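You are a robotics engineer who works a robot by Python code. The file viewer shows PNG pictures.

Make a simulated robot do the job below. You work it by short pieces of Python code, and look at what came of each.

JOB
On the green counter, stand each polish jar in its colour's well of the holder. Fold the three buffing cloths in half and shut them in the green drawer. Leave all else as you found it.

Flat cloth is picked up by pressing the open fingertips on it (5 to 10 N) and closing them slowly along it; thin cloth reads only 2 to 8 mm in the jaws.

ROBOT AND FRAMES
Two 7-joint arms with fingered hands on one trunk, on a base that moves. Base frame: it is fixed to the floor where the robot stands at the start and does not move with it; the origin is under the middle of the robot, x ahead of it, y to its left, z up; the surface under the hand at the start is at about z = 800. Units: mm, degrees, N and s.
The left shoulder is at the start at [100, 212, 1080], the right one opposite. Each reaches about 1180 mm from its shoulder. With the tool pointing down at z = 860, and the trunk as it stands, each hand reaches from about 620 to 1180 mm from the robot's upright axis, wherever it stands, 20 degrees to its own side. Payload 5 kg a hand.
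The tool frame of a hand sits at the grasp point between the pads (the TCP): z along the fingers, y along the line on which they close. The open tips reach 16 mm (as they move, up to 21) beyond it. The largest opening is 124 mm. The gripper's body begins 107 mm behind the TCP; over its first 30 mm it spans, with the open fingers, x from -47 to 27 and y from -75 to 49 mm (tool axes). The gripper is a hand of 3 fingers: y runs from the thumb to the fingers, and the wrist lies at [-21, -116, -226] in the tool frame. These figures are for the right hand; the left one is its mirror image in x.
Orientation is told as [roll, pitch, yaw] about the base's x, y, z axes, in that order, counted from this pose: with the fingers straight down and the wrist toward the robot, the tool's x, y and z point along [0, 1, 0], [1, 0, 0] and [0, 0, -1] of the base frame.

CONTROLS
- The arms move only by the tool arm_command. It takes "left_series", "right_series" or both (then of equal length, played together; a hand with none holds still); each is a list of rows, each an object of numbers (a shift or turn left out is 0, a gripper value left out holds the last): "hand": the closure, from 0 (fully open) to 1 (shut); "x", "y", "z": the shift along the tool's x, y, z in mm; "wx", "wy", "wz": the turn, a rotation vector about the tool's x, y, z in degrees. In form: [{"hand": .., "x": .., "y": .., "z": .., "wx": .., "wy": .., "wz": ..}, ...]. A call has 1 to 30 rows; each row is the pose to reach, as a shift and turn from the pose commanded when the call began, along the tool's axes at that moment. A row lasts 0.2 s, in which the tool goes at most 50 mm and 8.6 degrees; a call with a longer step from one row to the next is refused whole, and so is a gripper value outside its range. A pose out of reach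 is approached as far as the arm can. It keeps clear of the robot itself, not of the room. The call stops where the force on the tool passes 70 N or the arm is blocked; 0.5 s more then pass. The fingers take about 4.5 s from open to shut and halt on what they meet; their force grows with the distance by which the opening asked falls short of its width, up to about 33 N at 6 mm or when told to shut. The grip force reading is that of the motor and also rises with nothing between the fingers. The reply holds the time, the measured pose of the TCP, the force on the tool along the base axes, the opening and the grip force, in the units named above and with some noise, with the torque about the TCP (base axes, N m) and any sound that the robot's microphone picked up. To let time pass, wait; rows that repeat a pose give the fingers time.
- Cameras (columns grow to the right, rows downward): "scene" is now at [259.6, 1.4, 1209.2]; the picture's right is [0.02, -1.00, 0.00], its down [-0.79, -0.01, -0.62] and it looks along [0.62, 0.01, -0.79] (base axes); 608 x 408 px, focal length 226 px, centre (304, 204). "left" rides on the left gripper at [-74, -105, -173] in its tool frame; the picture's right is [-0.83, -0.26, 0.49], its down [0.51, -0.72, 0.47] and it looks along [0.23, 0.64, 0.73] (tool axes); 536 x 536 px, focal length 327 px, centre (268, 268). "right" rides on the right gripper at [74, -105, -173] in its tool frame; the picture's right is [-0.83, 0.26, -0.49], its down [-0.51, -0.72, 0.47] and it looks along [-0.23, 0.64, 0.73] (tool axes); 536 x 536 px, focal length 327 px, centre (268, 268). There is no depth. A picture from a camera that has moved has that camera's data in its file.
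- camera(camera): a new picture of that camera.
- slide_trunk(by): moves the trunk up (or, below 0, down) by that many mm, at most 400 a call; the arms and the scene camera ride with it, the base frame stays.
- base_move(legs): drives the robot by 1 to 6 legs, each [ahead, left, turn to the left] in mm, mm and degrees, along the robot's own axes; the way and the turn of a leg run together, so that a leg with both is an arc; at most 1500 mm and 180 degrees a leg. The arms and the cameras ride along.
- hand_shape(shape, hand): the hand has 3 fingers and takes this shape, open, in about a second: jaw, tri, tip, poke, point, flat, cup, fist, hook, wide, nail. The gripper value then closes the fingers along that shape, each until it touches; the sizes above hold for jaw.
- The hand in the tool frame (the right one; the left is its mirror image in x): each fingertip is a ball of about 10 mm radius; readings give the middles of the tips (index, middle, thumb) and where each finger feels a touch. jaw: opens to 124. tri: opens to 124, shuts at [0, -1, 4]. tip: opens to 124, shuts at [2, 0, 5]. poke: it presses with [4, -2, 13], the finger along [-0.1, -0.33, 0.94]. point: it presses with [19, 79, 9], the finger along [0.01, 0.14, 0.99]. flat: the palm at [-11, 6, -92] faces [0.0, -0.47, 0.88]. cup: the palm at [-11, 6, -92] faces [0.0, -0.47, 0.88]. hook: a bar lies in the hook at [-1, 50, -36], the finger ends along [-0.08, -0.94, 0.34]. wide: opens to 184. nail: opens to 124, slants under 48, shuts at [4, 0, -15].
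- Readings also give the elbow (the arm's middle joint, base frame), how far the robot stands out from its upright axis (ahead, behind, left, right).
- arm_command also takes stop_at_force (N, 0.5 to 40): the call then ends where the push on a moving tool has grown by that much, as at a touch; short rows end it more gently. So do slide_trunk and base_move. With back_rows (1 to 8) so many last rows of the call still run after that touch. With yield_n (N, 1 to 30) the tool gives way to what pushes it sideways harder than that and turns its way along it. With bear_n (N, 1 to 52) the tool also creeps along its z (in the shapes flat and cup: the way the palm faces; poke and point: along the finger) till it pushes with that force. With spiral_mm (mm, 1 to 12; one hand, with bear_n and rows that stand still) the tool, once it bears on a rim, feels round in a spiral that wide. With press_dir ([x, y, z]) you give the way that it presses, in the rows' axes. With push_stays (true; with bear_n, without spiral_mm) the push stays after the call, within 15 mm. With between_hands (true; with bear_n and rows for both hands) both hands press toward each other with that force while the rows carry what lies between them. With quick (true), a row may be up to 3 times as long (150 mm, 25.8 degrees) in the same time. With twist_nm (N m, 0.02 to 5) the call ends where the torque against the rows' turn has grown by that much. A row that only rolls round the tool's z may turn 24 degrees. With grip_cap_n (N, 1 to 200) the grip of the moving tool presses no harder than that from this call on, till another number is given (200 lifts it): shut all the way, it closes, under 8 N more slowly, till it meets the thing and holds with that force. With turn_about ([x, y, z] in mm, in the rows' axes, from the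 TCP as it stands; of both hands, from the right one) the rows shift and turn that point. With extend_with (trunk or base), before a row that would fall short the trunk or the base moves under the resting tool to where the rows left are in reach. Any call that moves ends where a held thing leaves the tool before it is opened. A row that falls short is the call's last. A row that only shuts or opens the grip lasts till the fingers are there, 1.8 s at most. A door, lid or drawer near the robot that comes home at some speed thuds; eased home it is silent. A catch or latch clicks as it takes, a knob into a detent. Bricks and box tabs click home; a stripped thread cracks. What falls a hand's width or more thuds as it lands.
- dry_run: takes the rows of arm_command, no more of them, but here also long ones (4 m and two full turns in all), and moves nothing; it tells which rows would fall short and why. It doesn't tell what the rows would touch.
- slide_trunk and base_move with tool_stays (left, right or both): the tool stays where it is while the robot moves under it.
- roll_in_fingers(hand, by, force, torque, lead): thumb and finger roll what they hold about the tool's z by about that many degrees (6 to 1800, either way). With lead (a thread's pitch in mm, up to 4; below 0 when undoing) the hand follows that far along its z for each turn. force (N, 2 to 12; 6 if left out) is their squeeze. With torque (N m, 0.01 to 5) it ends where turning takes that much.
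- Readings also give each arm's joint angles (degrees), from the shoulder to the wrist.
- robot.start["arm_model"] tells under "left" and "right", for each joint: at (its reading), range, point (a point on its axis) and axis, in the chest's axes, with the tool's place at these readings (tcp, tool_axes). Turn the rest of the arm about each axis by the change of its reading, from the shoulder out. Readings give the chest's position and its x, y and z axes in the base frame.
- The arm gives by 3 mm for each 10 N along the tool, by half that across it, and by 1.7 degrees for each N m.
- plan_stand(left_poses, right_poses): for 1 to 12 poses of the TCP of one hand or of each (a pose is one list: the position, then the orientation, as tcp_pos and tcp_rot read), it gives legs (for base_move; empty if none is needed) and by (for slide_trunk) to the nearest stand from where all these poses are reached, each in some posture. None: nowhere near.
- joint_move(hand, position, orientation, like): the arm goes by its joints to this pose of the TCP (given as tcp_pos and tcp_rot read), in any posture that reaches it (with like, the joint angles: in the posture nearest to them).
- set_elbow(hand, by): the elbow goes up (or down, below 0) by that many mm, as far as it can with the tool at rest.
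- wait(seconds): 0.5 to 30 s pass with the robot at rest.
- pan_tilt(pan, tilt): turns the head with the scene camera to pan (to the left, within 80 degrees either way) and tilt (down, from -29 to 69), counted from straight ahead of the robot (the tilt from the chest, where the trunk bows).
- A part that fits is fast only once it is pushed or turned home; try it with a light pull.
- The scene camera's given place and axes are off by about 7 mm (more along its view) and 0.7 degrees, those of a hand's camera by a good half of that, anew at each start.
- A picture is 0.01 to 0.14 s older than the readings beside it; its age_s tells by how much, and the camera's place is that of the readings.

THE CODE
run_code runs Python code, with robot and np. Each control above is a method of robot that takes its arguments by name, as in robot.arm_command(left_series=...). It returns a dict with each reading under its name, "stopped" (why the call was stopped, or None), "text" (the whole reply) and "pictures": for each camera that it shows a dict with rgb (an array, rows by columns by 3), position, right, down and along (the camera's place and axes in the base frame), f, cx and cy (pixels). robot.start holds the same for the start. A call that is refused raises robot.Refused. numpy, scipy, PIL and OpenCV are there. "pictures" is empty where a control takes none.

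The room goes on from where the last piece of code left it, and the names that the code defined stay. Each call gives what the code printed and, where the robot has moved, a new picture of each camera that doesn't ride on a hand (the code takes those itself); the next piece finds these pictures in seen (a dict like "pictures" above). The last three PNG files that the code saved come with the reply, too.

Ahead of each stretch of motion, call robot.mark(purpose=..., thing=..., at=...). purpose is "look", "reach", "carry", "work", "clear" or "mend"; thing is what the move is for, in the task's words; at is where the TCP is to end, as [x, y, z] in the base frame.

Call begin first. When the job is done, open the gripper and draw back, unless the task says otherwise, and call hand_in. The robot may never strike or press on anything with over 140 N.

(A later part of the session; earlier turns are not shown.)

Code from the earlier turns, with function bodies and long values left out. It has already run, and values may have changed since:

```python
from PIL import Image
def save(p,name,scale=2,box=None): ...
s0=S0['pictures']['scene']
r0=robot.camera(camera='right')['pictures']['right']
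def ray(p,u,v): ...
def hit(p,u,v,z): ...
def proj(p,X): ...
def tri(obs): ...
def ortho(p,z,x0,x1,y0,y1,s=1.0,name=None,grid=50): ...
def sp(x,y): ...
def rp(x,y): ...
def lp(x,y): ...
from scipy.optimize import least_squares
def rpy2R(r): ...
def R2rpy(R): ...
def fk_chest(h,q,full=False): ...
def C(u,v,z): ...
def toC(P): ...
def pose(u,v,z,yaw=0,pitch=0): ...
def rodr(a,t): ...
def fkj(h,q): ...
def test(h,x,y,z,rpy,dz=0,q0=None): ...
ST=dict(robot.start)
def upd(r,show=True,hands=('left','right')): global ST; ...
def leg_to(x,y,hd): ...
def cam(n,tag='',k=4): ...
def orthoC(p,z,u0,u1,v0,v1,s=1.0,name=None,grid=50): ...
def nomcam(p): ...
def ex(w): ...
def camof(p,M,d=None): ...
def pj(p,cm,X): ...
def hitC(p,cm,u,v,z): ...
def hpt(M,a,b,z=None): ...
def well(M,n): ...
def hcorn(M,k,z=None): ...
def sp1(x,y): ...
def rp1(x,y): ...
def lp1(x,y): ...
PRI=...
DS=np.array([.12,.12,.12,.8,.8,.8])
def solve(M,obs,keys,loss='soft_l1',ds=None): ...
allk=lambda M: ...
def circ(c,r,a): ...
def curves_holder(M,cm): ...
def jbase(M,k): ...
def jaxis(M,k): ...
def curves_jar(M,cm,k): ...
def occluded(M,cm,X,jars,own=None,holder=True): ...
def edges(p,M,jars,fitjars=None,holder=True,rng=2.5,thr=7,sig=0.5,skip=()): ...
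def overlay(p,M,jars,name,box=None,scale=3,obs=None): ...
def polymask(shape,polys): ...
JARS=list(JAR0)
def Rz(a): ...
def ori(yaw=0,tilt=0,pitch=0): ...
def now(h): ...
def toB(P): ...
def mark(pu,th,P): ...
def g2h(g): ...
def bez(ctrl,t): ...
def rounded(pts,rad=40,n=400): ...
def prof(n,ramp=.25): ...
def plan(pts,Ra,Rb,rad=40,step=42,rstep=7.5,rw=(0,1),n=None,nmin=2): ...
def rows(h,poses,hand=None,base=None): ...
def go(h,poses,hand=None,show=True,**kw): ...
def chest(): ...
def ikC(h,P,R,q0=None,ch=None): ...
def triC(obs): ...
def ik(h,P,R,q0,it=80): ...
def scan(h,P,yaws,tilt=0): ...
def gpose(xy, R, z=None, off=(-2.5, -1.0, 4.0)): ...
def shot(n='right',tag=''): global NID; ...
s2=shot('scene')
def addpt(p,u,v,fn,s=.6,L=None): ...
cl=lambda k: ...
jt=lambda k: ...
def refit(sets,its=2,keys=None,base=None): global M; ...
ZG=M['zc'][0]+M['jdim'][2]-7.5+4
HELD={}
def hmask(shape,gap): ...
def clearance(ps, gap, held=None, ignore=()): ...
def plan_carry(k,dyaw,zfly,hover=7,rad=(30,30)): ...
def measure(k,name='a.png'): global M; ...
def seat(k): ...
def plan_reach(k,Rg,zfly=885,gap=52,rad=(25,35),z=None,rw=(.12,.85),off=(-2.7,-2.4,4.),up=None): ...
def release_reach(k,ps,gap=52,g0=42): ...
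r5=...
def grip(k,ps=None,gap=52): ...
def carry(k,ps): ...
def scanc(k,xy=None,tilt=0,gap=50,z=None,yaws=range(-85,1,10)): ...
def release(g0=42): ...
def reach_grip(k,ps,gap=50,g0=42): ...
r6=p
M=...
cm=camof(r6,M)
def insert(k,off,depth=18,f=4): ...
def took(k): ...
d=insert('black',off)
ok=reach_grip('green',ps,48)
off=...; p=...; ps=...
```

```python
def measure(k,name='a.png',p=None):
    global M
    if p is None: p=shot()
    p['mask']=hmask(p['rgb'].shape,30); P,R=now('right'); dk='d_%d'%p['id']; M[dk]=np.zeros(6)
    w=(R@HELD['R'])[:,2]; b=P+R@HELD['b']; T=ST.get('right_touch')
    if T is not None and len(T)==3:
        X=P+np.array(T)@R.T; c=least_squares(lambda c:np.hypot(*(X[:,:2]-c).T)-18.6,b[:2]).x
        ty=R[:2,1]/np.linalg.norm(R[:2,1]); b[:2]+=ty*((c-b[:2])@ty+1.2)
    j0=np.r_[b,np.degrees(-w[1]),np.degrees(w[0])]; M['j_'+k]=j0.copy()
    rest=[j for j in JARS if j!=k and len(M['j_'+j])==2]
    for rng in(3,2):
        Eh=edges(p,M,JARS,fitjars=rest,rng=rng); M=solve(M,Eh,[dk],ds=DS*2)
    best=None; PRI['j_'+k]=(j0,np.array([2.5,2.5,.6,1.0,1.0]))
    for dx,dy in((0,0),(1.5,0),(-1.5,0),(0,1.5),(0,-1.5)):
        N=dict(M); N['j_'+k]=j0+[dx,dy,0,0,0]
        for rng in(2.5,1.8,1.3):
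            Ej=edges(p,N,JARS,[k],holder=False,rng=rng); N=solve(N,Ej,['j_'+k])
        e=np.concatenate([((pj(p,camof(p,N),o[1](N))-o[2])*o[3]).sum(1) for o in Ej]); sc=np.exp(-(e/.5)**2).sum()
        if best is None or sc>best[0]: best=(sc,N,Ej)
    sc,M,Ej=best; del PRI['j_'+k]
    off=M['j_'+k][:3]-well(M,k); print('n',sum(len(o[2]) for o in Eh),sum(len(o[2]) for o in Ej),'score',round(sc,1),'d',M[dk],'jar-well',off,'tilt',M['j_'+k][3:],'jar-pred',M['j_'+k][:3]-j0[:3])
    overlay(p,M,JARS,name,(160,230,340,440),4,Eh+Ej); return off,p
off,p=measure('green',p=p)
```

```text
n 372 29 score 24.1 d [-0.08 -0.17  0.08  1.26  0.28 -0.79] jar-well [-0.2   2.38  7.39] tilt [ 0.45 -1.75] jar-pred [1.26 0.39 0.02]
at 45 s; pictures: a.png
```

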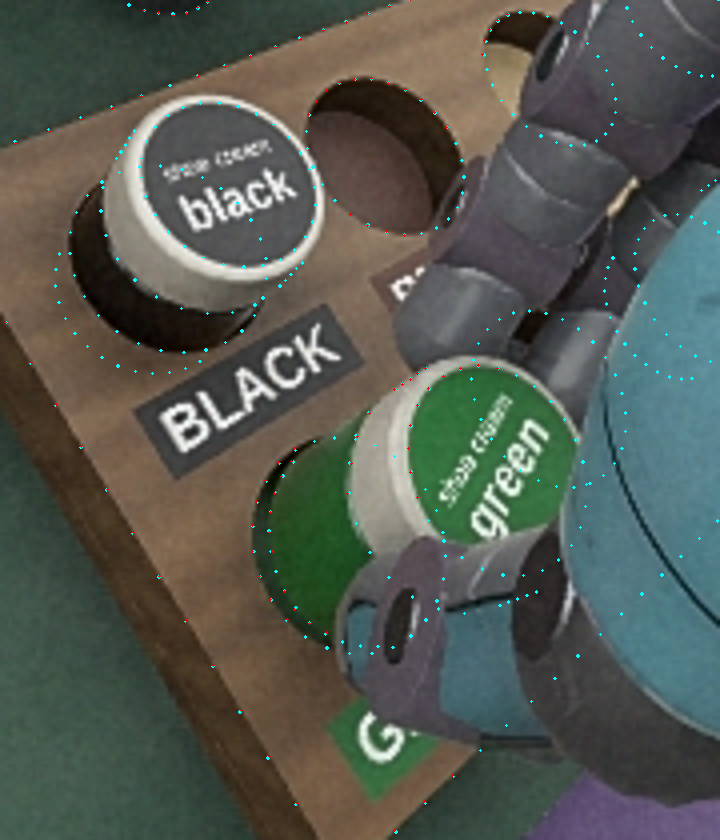

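```python
def blend(k,off,w=.3):
    t=np.radians(M['j_'+k][3:]); return off+w*40*np.array([t[1],-t[0],0])
d=insert('green',blend('green',off))
if abs(d-15)<1.8:
    seat('green'); scanc('grey',yaws=range(-85,-40,5))
    ps=plan_reach('grey',ori(-65),zfly=897,gap=48,rad=(20,22))
    release()
    ok=reach_grip('grey',ps,48)
    if ok:
        ps=plan_carry('grey',38,862,rad=(22,25))
        if clearance([now('right')]+ps,30,'grey')[0]>3: off,p=carry('grey',ps)
```

```text
sunk 15.4 xy [0.65 0.27] F [0.6, -0.2, 0.9] touch [[5.1, 10.3, 4.9], [-13.0, 9.4, 5.2], [-0.1, -24.5, 4.4]] stopped in row 6 (right hand): the force on the tool changed
grey    -85:27yel -80:24yel -75:20yel -70:17yel -65:14yel -60:10yel -55:7yel -50:4yel -45:2yel
rows 7 clear (np.float64(12.4), 'tip-holder row0') own (np.float64(4.7), 'tip-grey row4') every row is in reach
t 52.6 stopped: None
  right C [492.2 -78.4 846.9] rot [0.0, 0.0, -83.5] F [0.1, 0.3, 0.2] gap 28.3 gf 8.1 q [129.1, 1.7, -101.0, 37.1, -116.1, 91.7, -80.5]
  extra {'left_mean force': [-0.31, -0.22, -0.26], 'right_mean force': [0.27, 0.01, 0.36], 'right_touch': [[6.6, 13.4, 5.8], [-11.8, 13.0, 5.3], [-2.3, -22.0, 4.6]], "right joints allow a turn about the tool's z of": [10.0, -90.0]}
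rows 11 clear (np.float64(7.0), 'jar-holder row10') every row is in reach
t 55.3 stopped: None
  right C [351.8 -83.5 876.5] rot [0.0, -0.2, -46.0] F [0.1, -0.2, -0.3] gap 27.6 gf 12.7 q [135.2, 28.1, -100.3, 90.4, -119.6, 83.7, -88.3]
  extra {'right_touch': [[6.2, 13.3, 4.7], [-11.8, 12.6, 5.1], [-0.7, -21.6, 3.9]], "right joints allow a turn about the tool's z of": [130.0, -60.0]}
n 257 18 score 12.6 d [ 0.   -0.11 -0.07  0.2   0.27  0.07] jar-well [1.28 1.19 6.57] tilt [ 1.  -0.8] jar-pred [0.69 0.1  0.11]
at 55 s; pictures: scene, a.png
```

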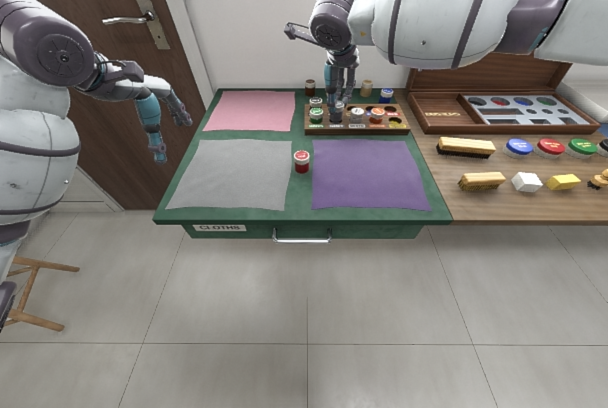

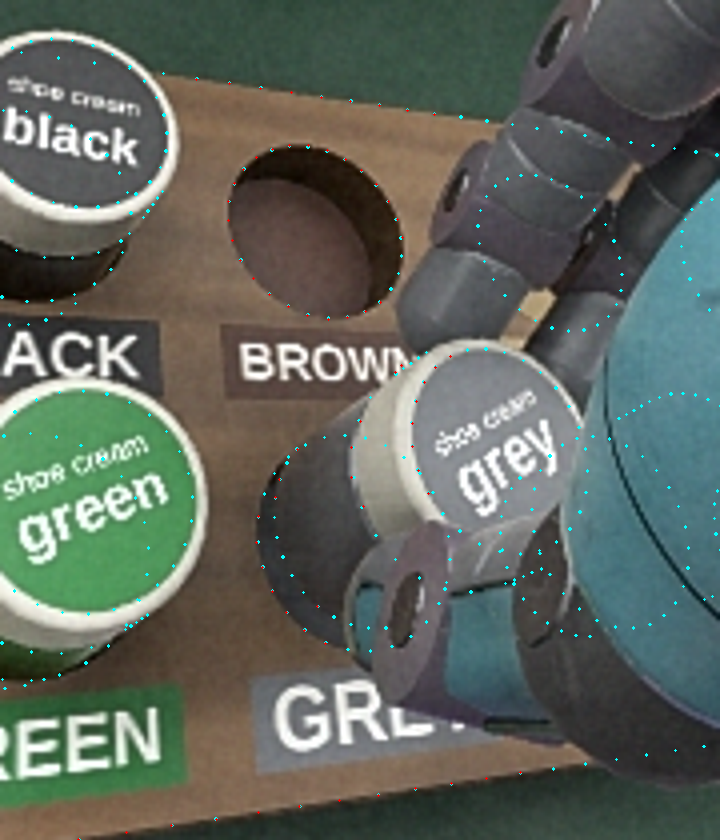

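```python
d=insert('grey',blend('grey',off))
if abs(d-15)<1.8:
    seat('grey')
    for k in('brown','yellow','beige'):
        scanc(k,tilt=-22,gap=48,yaws=range(-85,-44,5)); print(scan('right',[*M['j_'+k],846],(-55,-60,-65,-70,-75),-22))
        scanc(k,well(M,k),tilt=-22,gap=42,z=ZG-4+8)
    for k in('yellow','beige'): print(scan('right',[*M['j_'+k],846],(-65,-70,-75,-80),-15))
    print('case',triC([(r0,728/2,988/2),(s0,476,170)]),triC([(s0,476,170),(s2,413,117)]))
    save(s2,'a.png',5,(380,40,560,200));save(s0,'b.png',5,(440,70,608,240))
```

```text
sunk 15.5 xy [-0.46  0.02] F [0.7, -0.1, 3.3] touch [[5.2, 13.2, 4.7], [-11.7, 12.3, 5.1], [-1.3, -21.8, 3.7]] 
brown   -85:4yel -80:1yel -75:0yel -70:-0yel -65:-0yel -60:1yel -55:3yel -50:2wal -45:-1wal
 -55:m27 -60:m25 -65:m22 -70:m19 -75:m14
brown   -85:-6bla -75:-5bla -65:-0bla -55:6bla -45:7hol -35:2gre -25:-3gre -15:-6gre -5:-6gre
yellow  -85:4bro -80:6bro -75:8bro -70:12bro -65:15bro -60:13wal -55:10wal -50:7wal -45:4wal
 -55:m36 -60:m34 -65:m32 -70:m30 -75:m27
yellow  -85:-6ora -75:-5ora -65:-0ora -55:6ora -45:7hol -35:7hol -25:7hol -15:7hol -5:7hol
beige   -85:17blu -80:21wal -75:18wal -70:15wal -65:12wal -60:10wal -55:6wal -50:3wal -45:0wal
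 -55:m41 -60:m41 -65:m41 -70:m41 -75:m38
beige   -85:7hol -75:7hol -65:7hol -55:7hol -45:7hol -35:2whi -25:-3whi -15:-6whi -5:-6whi
 -65:m27 -70:m24 -75:m20 -80:X2
 -65:m38 -70:m36 -75:m33 -80:m29
case (array([ 267.89, -290.65,  895.07]), array([4.4, 4.4])) (array([ 409.15, -352.84,  799.51]), array([7.4, 7.4]))
at 57 s; pictures: scene, a.png, b.png
```

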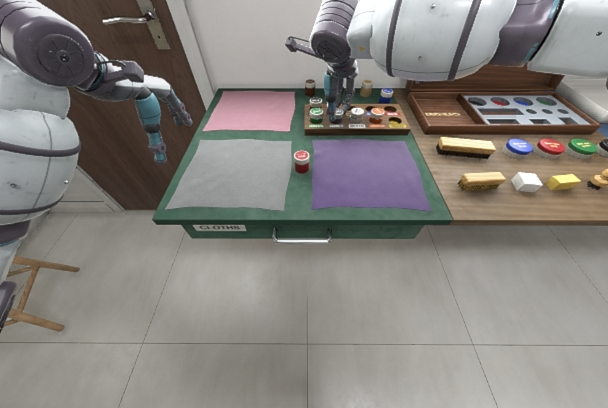

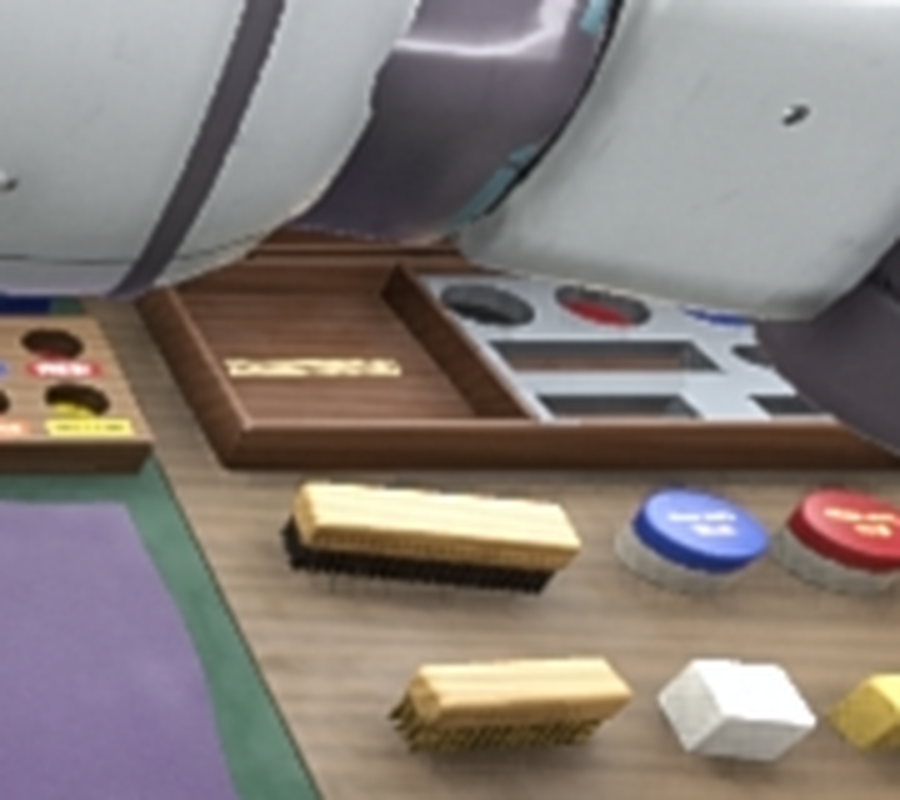

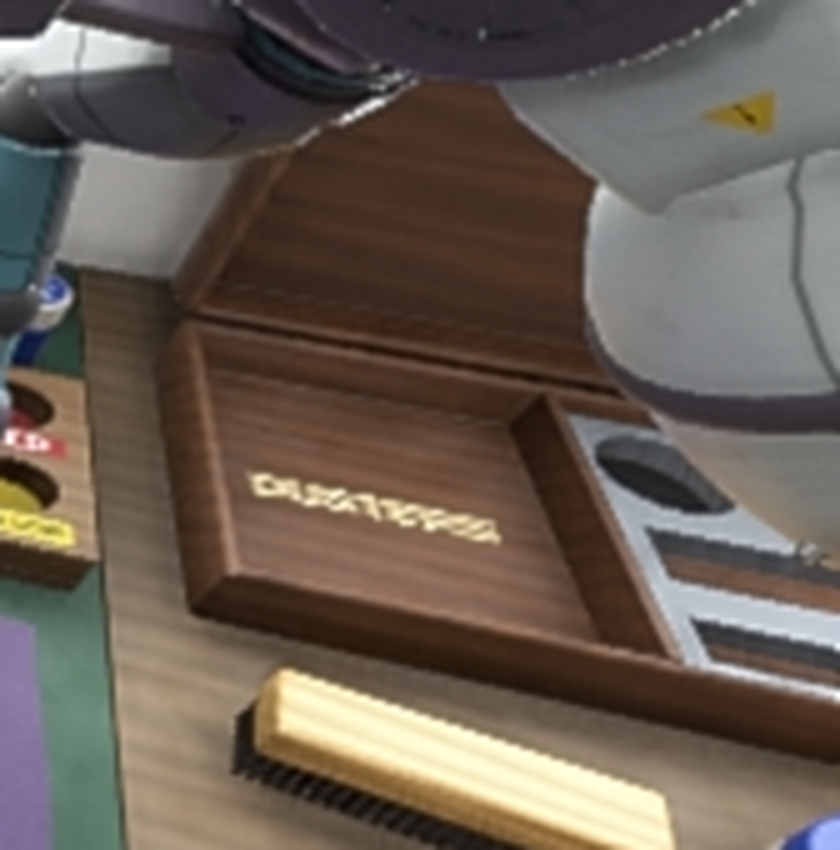

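```python
release()
ps=plan_reach('yellow',ori(-67,-20),zfly=900,gap=48,rad=(22,30),z=ZG-4-1.5,rw=(.15,.75))
ok=reach_grip('yellow',ps,48)
p=shot(); save(p,'b.png',2)
if ok:
    ps=plan_carry('yellow',27,880,rad=(28,25))
```

```text
rows 16 clear (np.float64(10.0), 'tip-white row0') own (np.float64(4.7), 'tip-yellow row12') every row is in reach
t 63.9 stopped: None
  right C [555.4 -88.7 845.6] rot [19.9, 0.1, -85.5] F [0.0, -0.4, 0.4] gap 26.9 gf 8.9 q [126.8, 6.7, -97.2, 42.4, -125.5, 78.0, -65.8]
  extra {'left_mean force': [-0.36, -0.25, -0.12], 'right_mean force': [0.14, -0.68, 0.33], 'right_touch': [[5.6, 13.1, 3.4], [-12.6, 13.8, 5.8], [-0.9, -22.3, 4.4]], "right joints allow a turn about the tool's z of": [20.0, -80.0]}
rows 13 clear (np.float64(7.0), 'jar-holder row12') every row is in reach
at 64 s; pictures: scene, b.png
```

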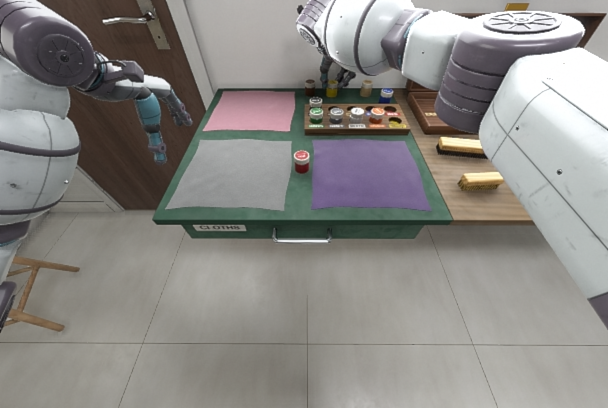

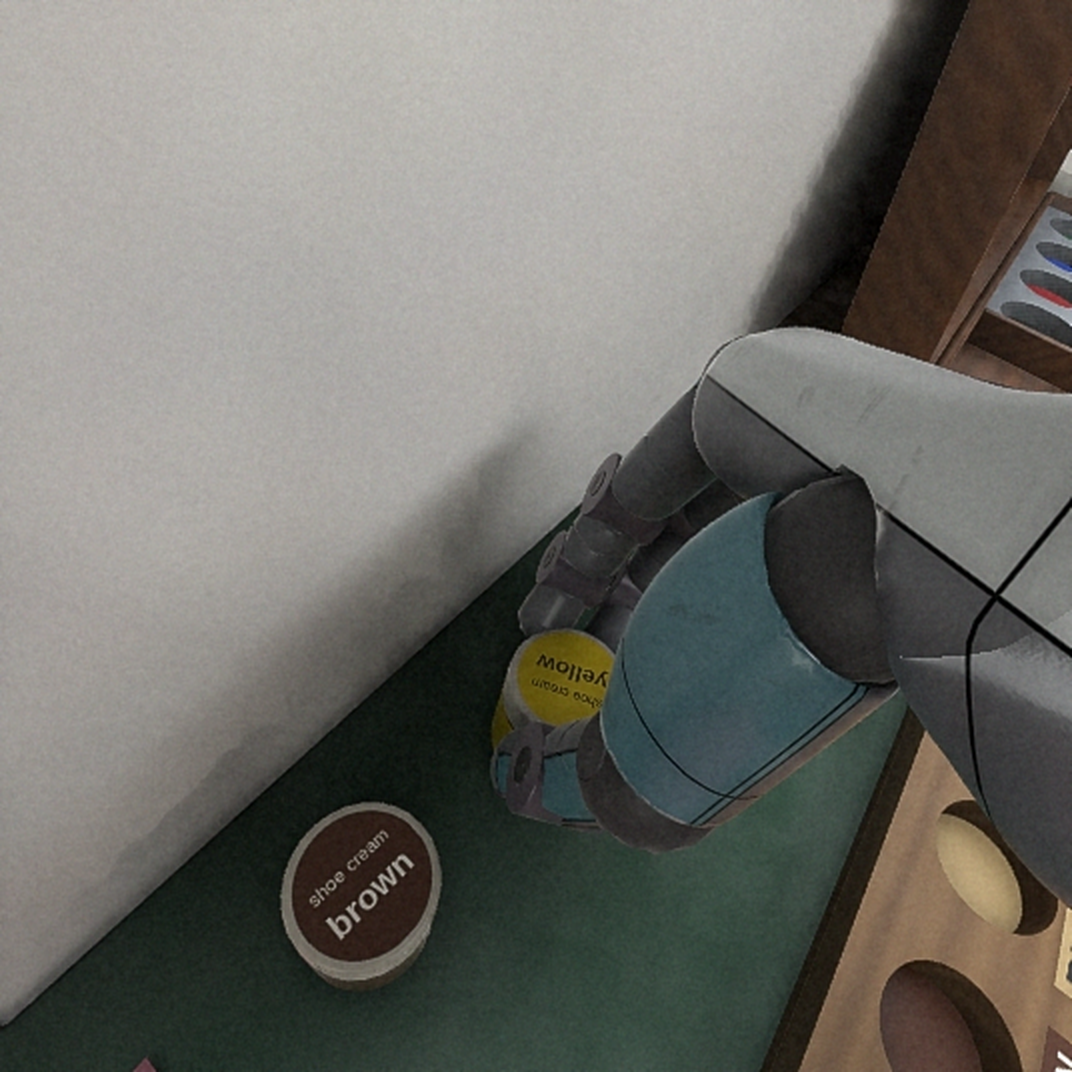

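```python
pg=p
off,p=carry('yellow',ps)
def side(ps,name,box=(225,295,325,400),sc=6):
    ims=[np.array(Image.fromarray(q['rgb']).crop(box).resize(((box[2]-box[0])*sc,(box[3]-box[1])*sc),Image.BICUBIC)) for q in ps]
    Image.fromarray(np.concatenate(ims,1)).save(name)
side([pg,p],'b.png')
s=shot('scene'); overlay(s,M,JARS,'c.png',(360,80,430,140),14)
```

```text
t 67.0 stopped: None
  right C [ 352.3 -264.6  875.7] rot [20.0, -0.1, -58.7] F [0.0, -0.8, -0.6] gap 28.0 gf 12.4 q [131.5, 51.2, -97.3, 100.5, -126.6, 70.0, -76.8]
  extra {'right_touch': [[5.5, 11.9, 4.0], [-12.6, 14.6, 6.5], [-1.3, -21.8, 2.4]], "right joints allow a turn about the tool's z of": [280.0, -60.0]}
n 255 17 score 11.7 d [-0.05 -0.32 -0.27  0.44  0.71  0.33] jar-well [-0.09  1.98  7.  ] tilt [ 2.02 -0.68] jar-pred [0.35 1.09 0.04]
at 67 s; pictures: scene, a.png, b.png, c.png
```

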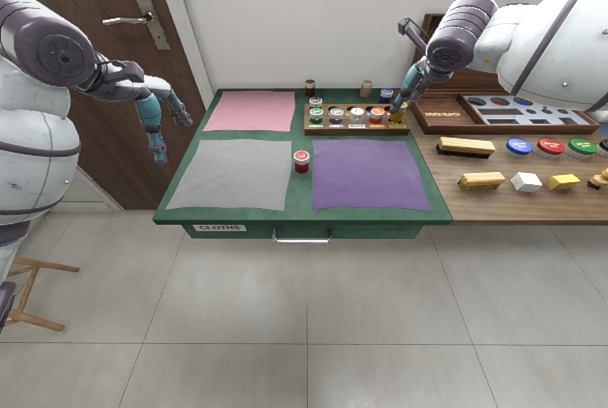

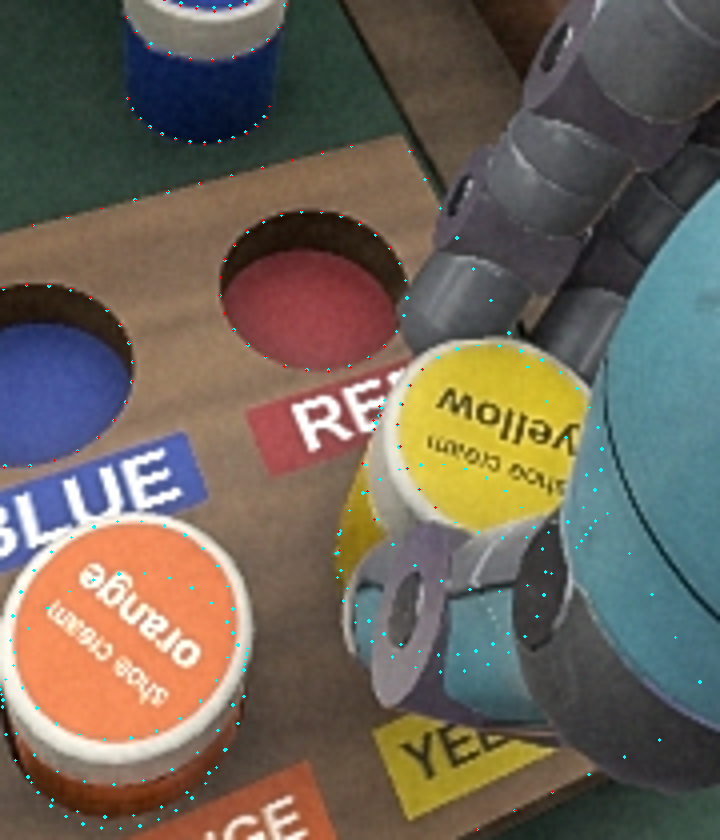

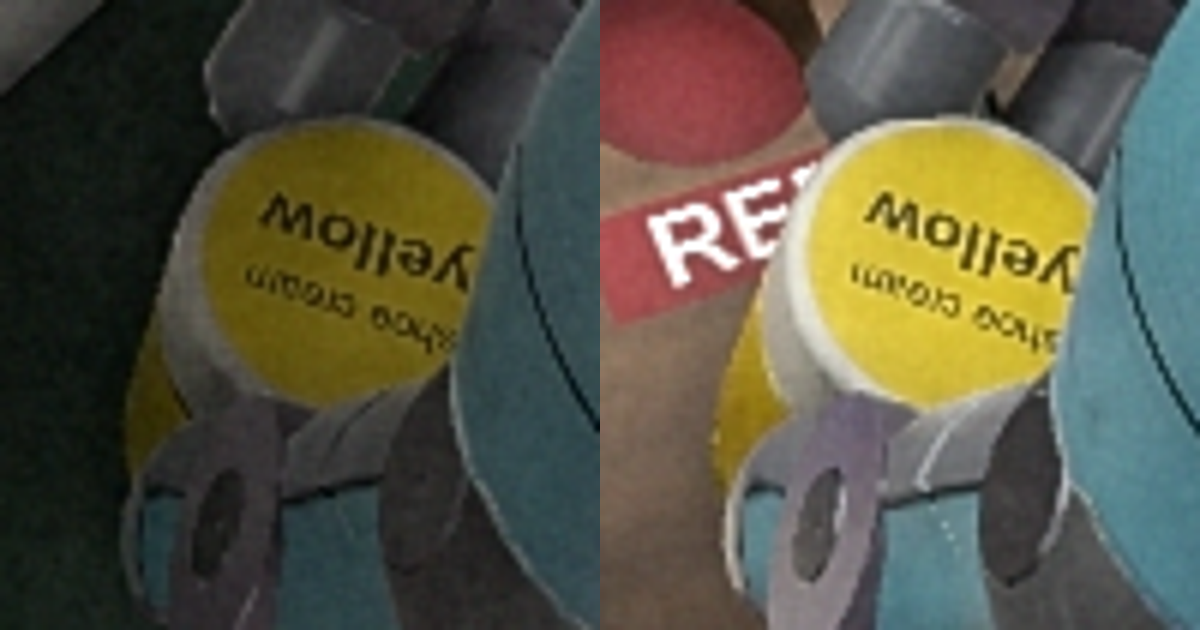

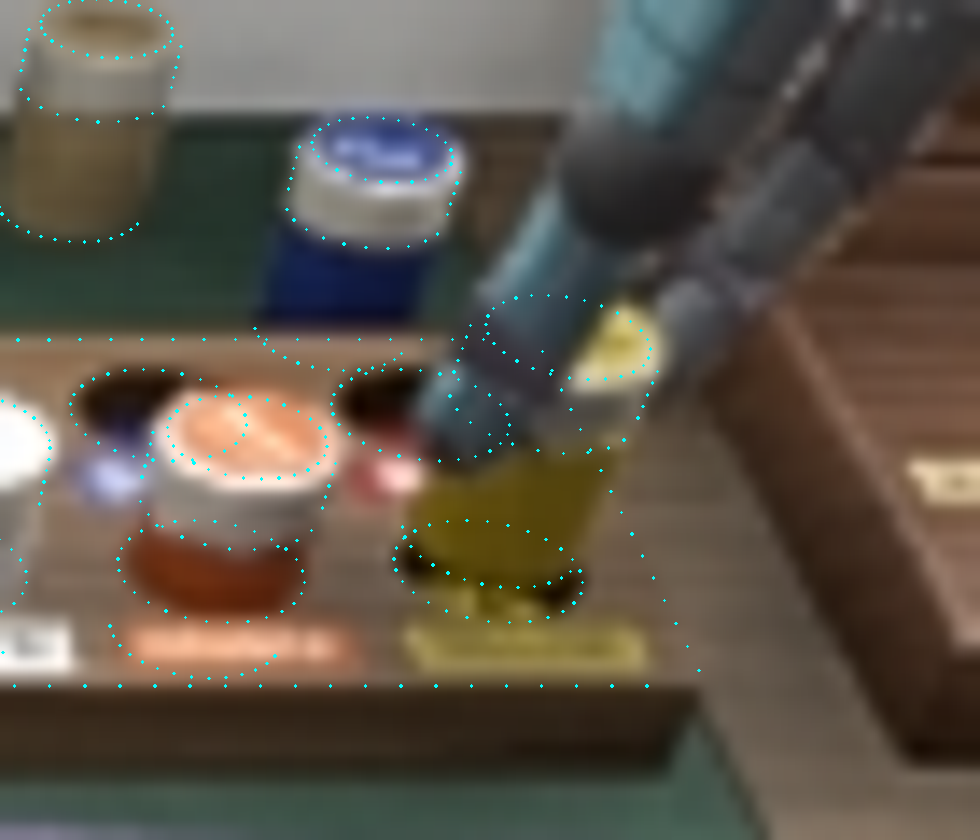

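```python
d=insert('yellow',np.array([0.1,2.0,off[2]]))
if abs(d-15)<1.8:
    seat('yellow'); scanc('brown',tilt=-20,gap=48,yaws=range(-85,-44,5))
    ps=plan_reach('brown',ori(-66,-21),zfly=903,gap=48,rad=(25,35),z=ZG-4-1.5,rw=(.1,.85))
```

```text
sunk 15.8 xy [ 0.21 -0.18] F [0.6, -0.6, 0.7] touch [[4.5, 12.5, 3.9], [-12.2, 13.2, 6.3], [-0.9, -22.0, 2.8]] stopped in row 6 (right hand): the force on the tool changed
brown   -85:23wal -80:20wal -75:17wal -70:14wal -65:12wal -60:8wal -55:5wal -50:2wal -45:-1wal
rows 13 clear (np.float64(5.4), 'tip-holder row0') own (np.float64(4.7), 'tip-brown row10') every row is in reach
at 69 s; pictures: scene
```

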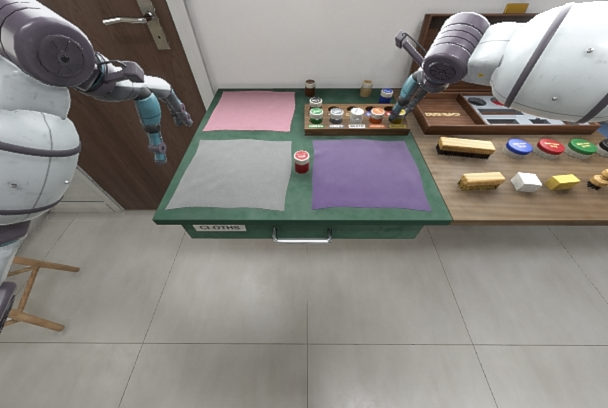

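```python
release()
ps=plan_reach('brown',ori(-66,-21),zfly=903,gap=48,rad=(25,35),z=ZG-4-1.5,rw=(.1,.85))
ok=reach_grip('brown',ps,48)
pg=shot()
if ok:
    ps=plan_carry('brown',16,872,rad=(28,22))
    if clearance([now('right')]+ps,30,'brown')[0]>3:
        off,p=carry('brown',ps); side([pg,p],'b.png')
```

```text
rows 13 clear (np.float64(5.0), 'tip-holder row0') own (np.float64(4.7), 'tip-brown row10') every row is in reach
t 75.6 stopped: None
  right C [559.2 -10.2 846.2] rot [21.0, 0.0, -84.5] F [0.6, -1.0, 0.7] gap 26.9 gf 8.4 q [125.6, -2.4, -96.3, 32.9, -126.3, 76.8, -66.4]
  extra {'left_mean force': [-0.28, -0.13, 0.13], 'right_mean force': [0.02, -0.74, 0.15], 'right_touch': [[4.5, 14.3, 4.4], [-14.3, 13.9, 5.6], [-0.2, -20.9, 4.0]], "right joints allow a turn about the tool's z of": [10.0, -90.0]}
rows 9 clear (np.float64(7.0), 'jar-holder row8') every row is in reach
t 77.9 stopped: None
  right C [414.  -86.1 876.5] rot [21.0, 0.1, -68.7] F [0.0, -0.7, -0.3] gap 28.0 gf 11.9 q [130.1, 28.0, -96.5, 86.3, -128.0, 81.1, -60.8]
  extra {'right_touch': [[4.5, 13.7, 3.5], [-12.7, 14.2, 6.4], [0.3, -21.4, 4.1]], "right joints allow a turn about the tool's z of": [260.0, -80.0]}
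n 97 17 score 16.5 d [-0.15  0.28 -0.11  1.89  0.74  0.79] jar-well [0.96 0.21 7.21] tilt [ 1.01 -0.41] jar-pred [1.21 0.11 0.05]
at 78 s; pictures: scene, a.png, b.png
```

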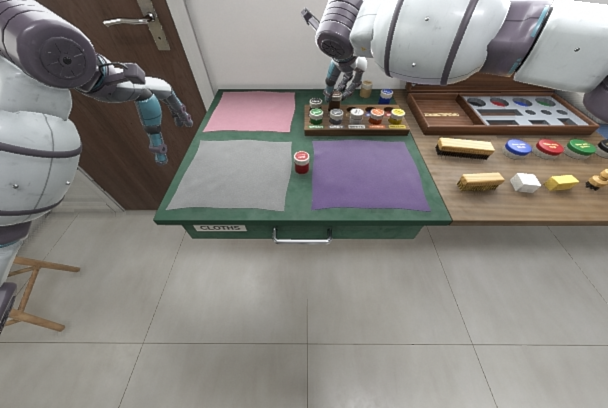

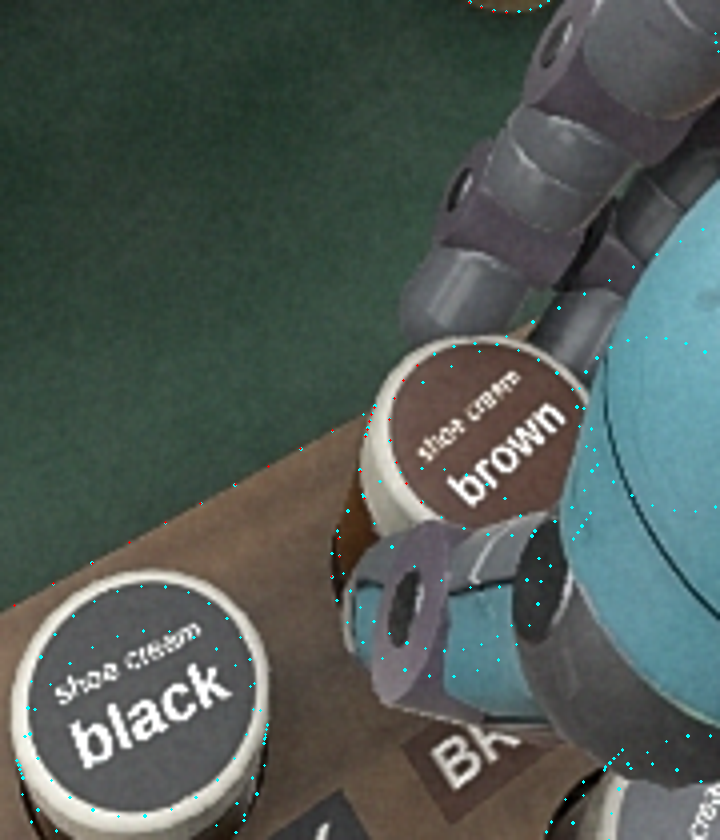

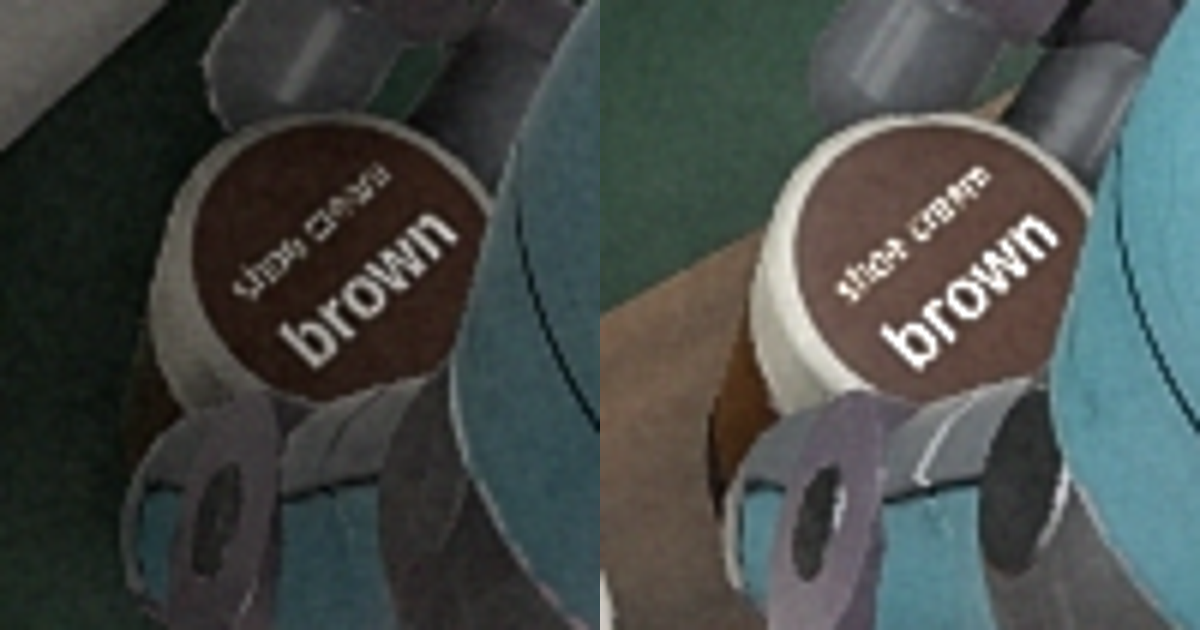

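```python
d=insert('brown',off)
print(ST['chest position'],ST['trunk travel left (down, up)'],ST['left_tcp_pos'])
if abs(d-15)<1.8:
    release()
    ps=plan_reach('beige',ori(-68,-17),zfly=897,gap=48,rad=(22,30),z=ZG-4-1,rw=(.15,.8))
    if clearance(ps,48,None,ignore=('beige','brown'))[0]>5:
        ok=reach_grip('beige',ps,48)
        pg=shot()
        if ok:
            ps=plan_carry('beige',16,866,rad=(28,22))
            if clearance([now('right')]+ps,30,'beige')[0]>3:
                off,p=carry('beige',ps); side([pg,p],'b.png')
```

```text
sunk 15.9 xy [0.42 0.55] F [0.3, -0.8, 1.8] touch [[5.1, 13.5, 3.6], [-13.0, 13.5, 5.3], [-0.2, -21.0, 4.7]] 
[11.1, 184.8, 1097.2] [-272.0, 292.0] [701.9, 278.9, 894.2]
rows 9 clear (np.float64(3.3), 'tip-holder row0') own (np.float64(4.7), 'tip-beige row6') every row is in reach
t 84.9 stopped: None
  right C [ 558.8 -212.9  846.9] rot [17.1, 0.0, -86.9] F [0.3, -0.7, 0.8] gap 24.1 gf 8.6 q [126.6, 15.1, -96.4, 43.8, -124.9, 76.8, -72.3]
  extra {'left_mean force': [-0.36, -0.14, 0.11], 'right_mean force': [0.21, -0.61, 0.37], 'right_touch': [[4.5, 12.4, 3.7], [-14.2, 13.9, 6.2], [0.5, -22.3, 4.6]], "right joints allow a turn about the tool's z of": [20.0, -80.0]}
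rows 8 clear (np.float64(7.0), 'jar-holder row7') every row is in reach
t 87.1 stopped: None
  right C [ 415.  -146.6  876.9] rot [17.3, 0.0, -71.0] F [0.1, -0.6, -0.5] gap 24.8 gf 11.7 q [130.3, 31.4, -96.2, 85.5, -126.6, 83.1, -65.1]
  extra {'right_touch': [[4.8, 12.9, 3.7], [-12.9, 13.0, 6.0], [-0.5, -22.2, 3.9]], "right joints allow a turn about the tool's z of": [260.0, -80.0]}
n 50 20 score 16.3 d [-0.06  0.02 -0.21  1.43  0.51  0.32] jar-well [0.39 0.3  6.89] tilt [ 2.07 -0.88] jar-pred [0.69 0.35 0.03]
at 87 s; pictures: scene, a.png, b.png
```

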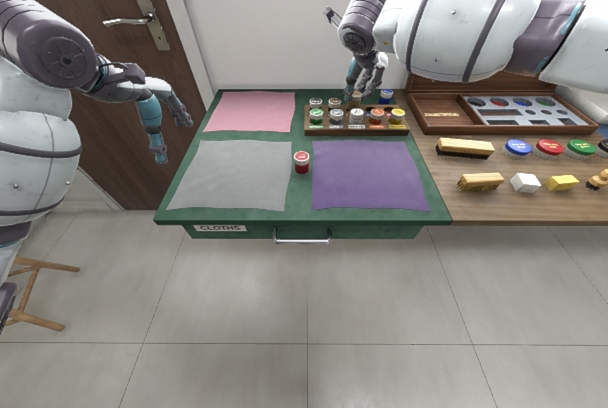

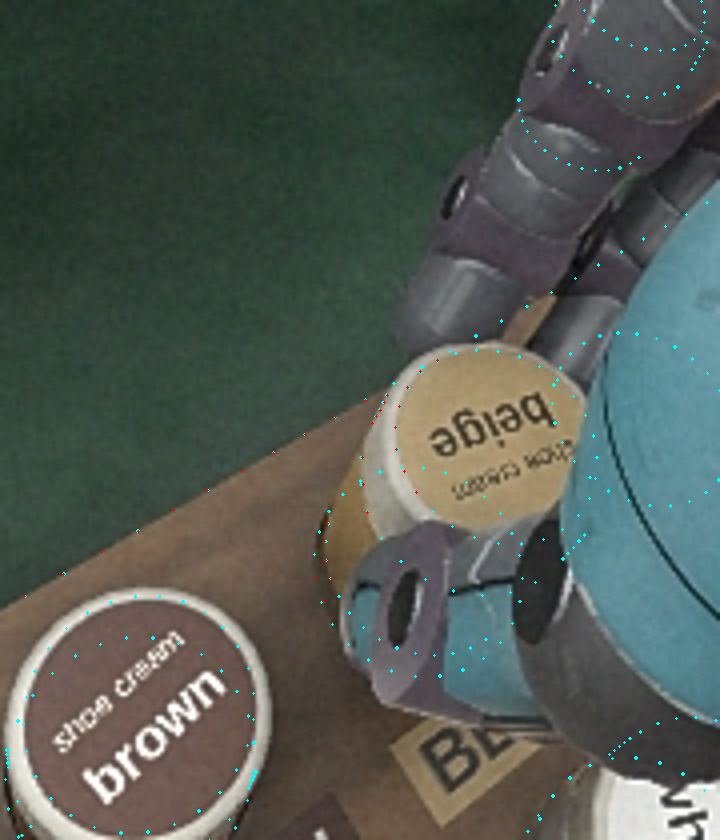

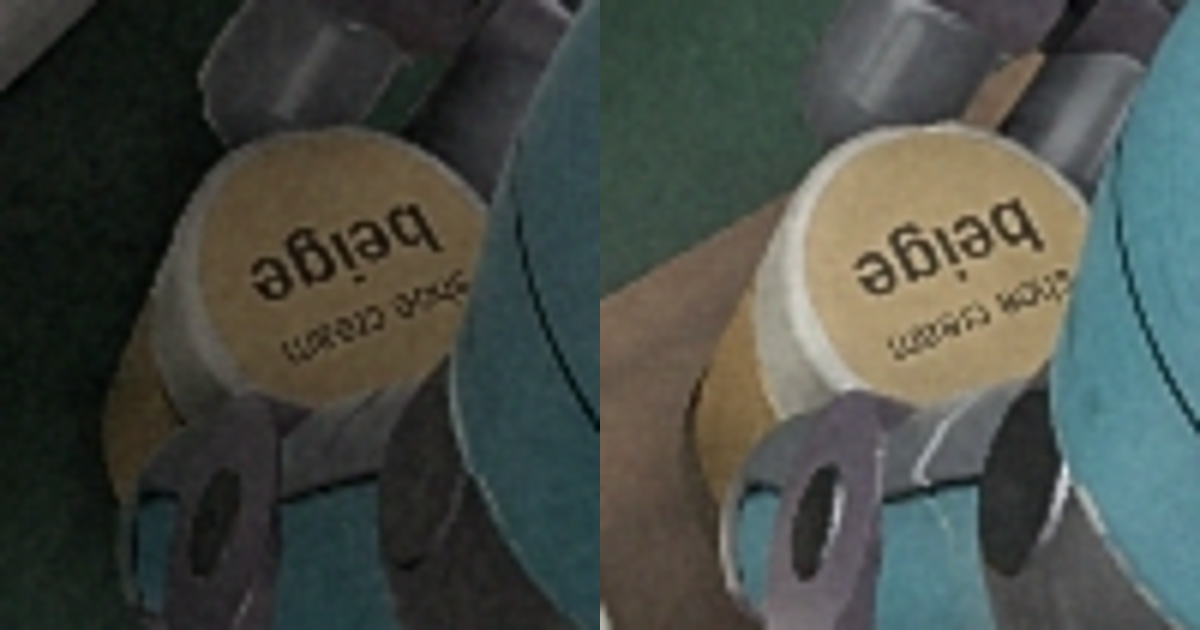

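```python
d=insert('beige',off+[.2,.1,0])
if abs(d-15)<1.8:
    release(); scanc('blue',well(M,'blue'),gap=42,z=ZG-4+8)
    ps=plan_reach('blue',ori(-38),zfly=895,gap=48,rad=(22,30),rw=(.15,.8))
    if clearance(ps,48,None,ignore=('beige','blue'))[0]>5:
        ok=reach_grip('blue',ps,48)
        if ok:
            ps=plan_carry('blue',0,858,rad=(25,20))
            if clearance([now('right')]+ps,30,'blue')[0]>3:
                off,p=carry('blue',ps)
```

```text
sunk 15.7 xy [ 0.75 -0.39] F [0.4, -0.6, 0.9] touch [[4.9, 11.7, 4.8], [-13.3, 12.5, 5.9], [-0.9, -21.9, 3.5]] stopped in row 6 (right hand): the force on the tool changed
blue    -85:-6bei -75:-6bei -65:-4bei -55:0bei -45:6bei -35:8ora -25:2ora -15:-3ora -5:-5ora
rows 8 clear (np.float64(6.7), 'tip-brown row0') own (np.float64(4.7), 'tip-blue row5') every row is in reach
t 94.6 stopped: None
  right C [ 496.2 -265.9  847.2] rot [-0.1, 0.0, -56.7] F [0.6, -0.6, 0.4] gap 24.8 gf 9.4 q [129.3, 27.3, -98.3, 59.7, -120.0, 74.0, -104.4]
  extra {'left_mean force': [-0.3, 0.01, 0.08], 'right_mean force': [0.19, -0.3, 0.43], 'right_touch': [[5.5, 11.3, 5.3], [-11.3, 11.2, 5.5], [-1.8, -25.0, 3.8]], "right joints allow a turn about the tool's z of": [50.0, -50.0]}
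rows 6 clear (np.float64(7.0), 'jar-holder row5') every row is in reach
t 96.3 stopped: None
  right C [ 417.2 -203.4  876.7] rot [-0.1, -0.1, -56.7] F [0.3, -0.2, -0.1] gap 24.5 gf 12.4 q [133.2, 31.5, -99.2, 78.7, -120.3, 82.8, -92.6]
  extra {'right_touch': [[4.2, 9.8, 5.3], [-12.4, 11.6, 5.0], [-1.4, -23.8, 3.8]], "right joints allow a turn about the tool's z of": [90.0, -60.0]}
n 35 28 score 24.3 d [ 0.07 -0.04 -0.11  0.31  0.88 -0.26] jar-well [-2.08  1.38  6.37] tilt [-0.66  0.46] jar-pred [-0.67 -1.03  0.01]
at 96 s; pictures: scene, a.png
```

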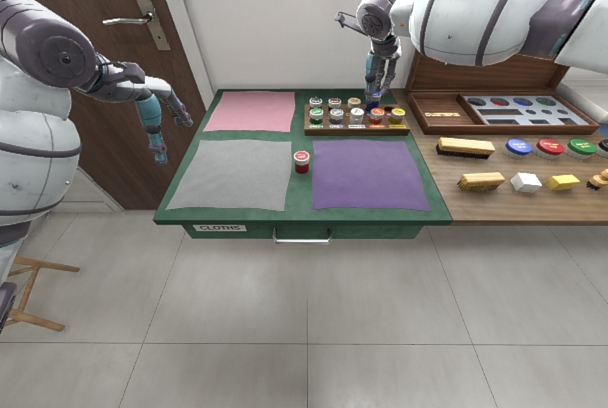

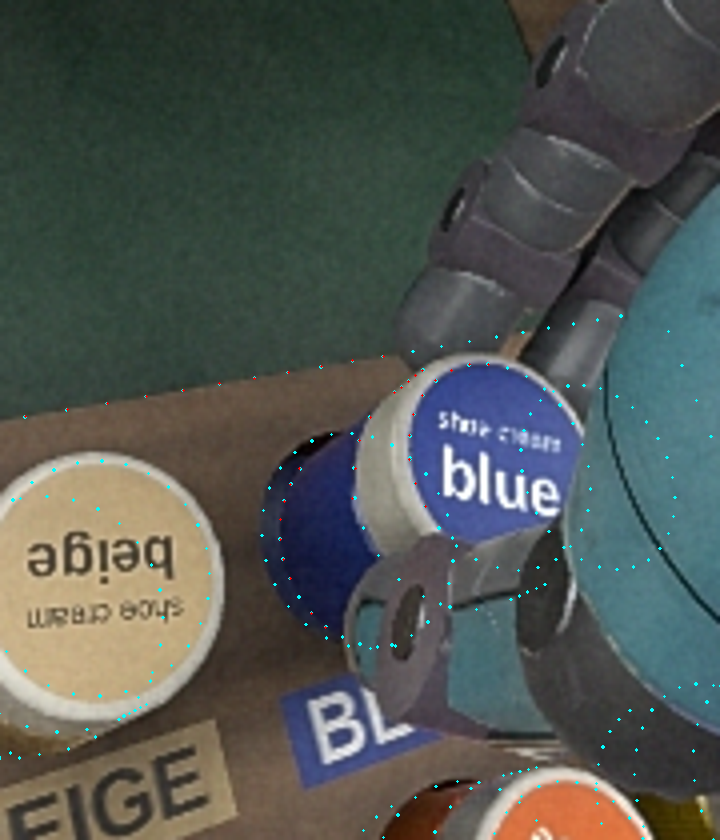

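```python
d=insert('blue',blend('blue',off))
if abs(d-15)<1.8:
    release()
    ps=plan_reach('red',ori(-38),zfly=900,gap=52,rad=(25,45),off=(-2.7,-3.2,4.))
    if clearance(ps,48,None,ignore=('red','blue'))[0]>5:
        ok=reach_grip('red',ps,52)
        if ok:
            ps=plan_carry('red',0,880,rad=(50,25))
            if clearance([now('right')]+ps,30,'red')[0]>3:
                off,p=carry('red',ps)
```

```text
sunk 15.4 xy [-0.1 -0.9] F [0.0, -0.5, 0.4] touch [[5.1, 10.1, 5.9], [-10.5, 10.7, 4.9], [-1.9, -24.3, 3.4]] stopped in row 6 (right hand): the force on the tool changed
rows 13 clear (np.float64(9.2), 'tip-white row0') own (np.float64(5.9), 'tip-red row10') every row is in reach
t 105.0 stopped: None
  right C [163.5  14.9 846.3] rot [0.0, 0.0, -56.7] F [-0.1, -0.5, 0.1] gap 26.6 gf 8.4 q [138.3, 21.0, -104.6, 111.9, -112.9, 98.9, -53.1]
  extra {'left_mean force': [-0.11, -0.11, 0.03], 'right_mean force': [0.08, -0.28, 0.16], 'right_touch': [[3.8, 11.9, 4.4], [-13.0, 11.7, 4.9], [-1.9, -22.8, 4.3]], "right joints allow a turn about the tool's z of": [260.0, -100.0]}
rows 16 clear (np.float64(7.0), 'jar-holder row15') every row is in reach
t 108.7 stopped: None
  right C [ 417.7 -265.3  876.1] rot [-0.2, 0.0, -56.7] F [0.2, 0.0, -0.2] gap 24.5 gf 12.0 q [137.0, 35.6, -105.9, 79.1, -116.7, 77.3, -94.6]
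  extra {'right_touch': [[3.5, 11.1, 5.3], [-13.0, 12.3, 5.7], [-0.5, -22.9, 4.5]], "right joints allow a turn about the tool's z of": [90.0, -60.0]}
n 37 24 score 21.1 d [ 0.04 -0.14 -0.16  0.32  0.74  0.69] jar-well [-1.94 -1.41  6.67] tilt [-0.63 -0.2 ] jar-pred [-0.53 -0.58 -0.  ]
at 109 s; pictures: scene, a.png
```

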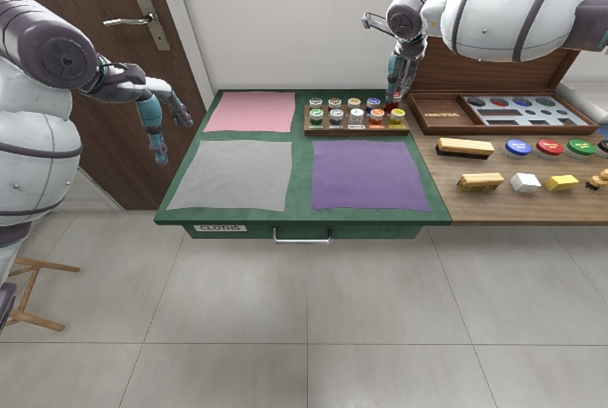

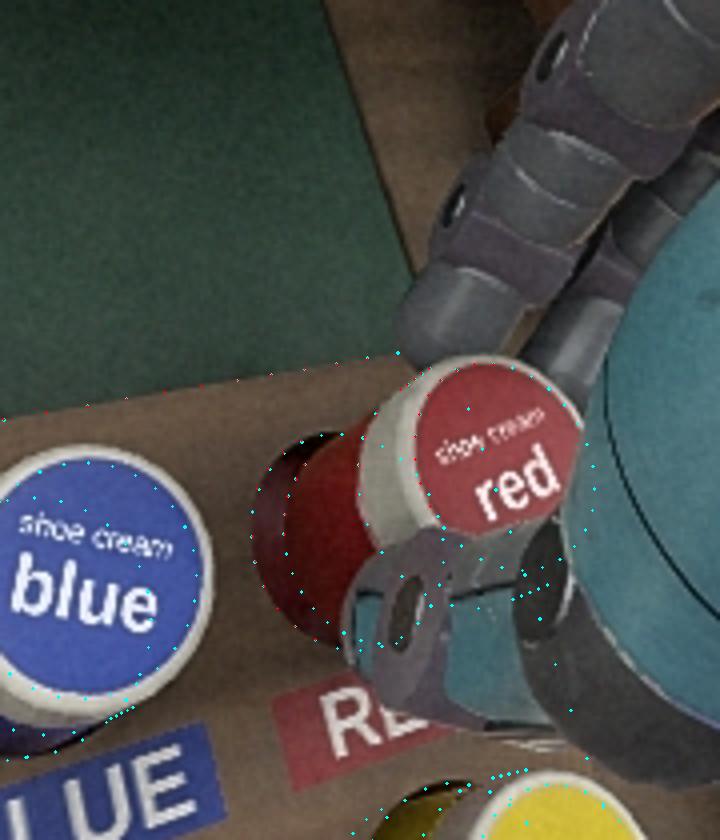

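```python
d=insert('red',blend('red',off))
if abs(d-15)<1.8: release()
s3=shot('scene'); l2=shot('left')
orthoC(s3,805,-120,640,-360,380,1.5,'a.png'); save(l2,'b.png',1.5)
print(ST['left_joint angles'],ST['right_joint angles'],now('left')[0],now('right')[0])
```

```text
sunk 13.9 xy [-0.32  0.34] F [0.1, -0.4, 0.2] touch [[3.7, 11.4, 5.1], [-13.3, 11.7, 5.8], [-3.1, -22.3, 3.4]] stopped in row 6 (right hand): the force on the tool changed
[71.5, 46.5, -12.8, 122.9, 45.6, -102.0, 32.3] [135.5, 35.3, -106.1, 78.8, -117.8, 76.2, -93.8] [168.53 309.55 894.1 ] [ 419.47 -263.61  855.3 ]
at 112 s; pictures: scene, a.png, b.png
```

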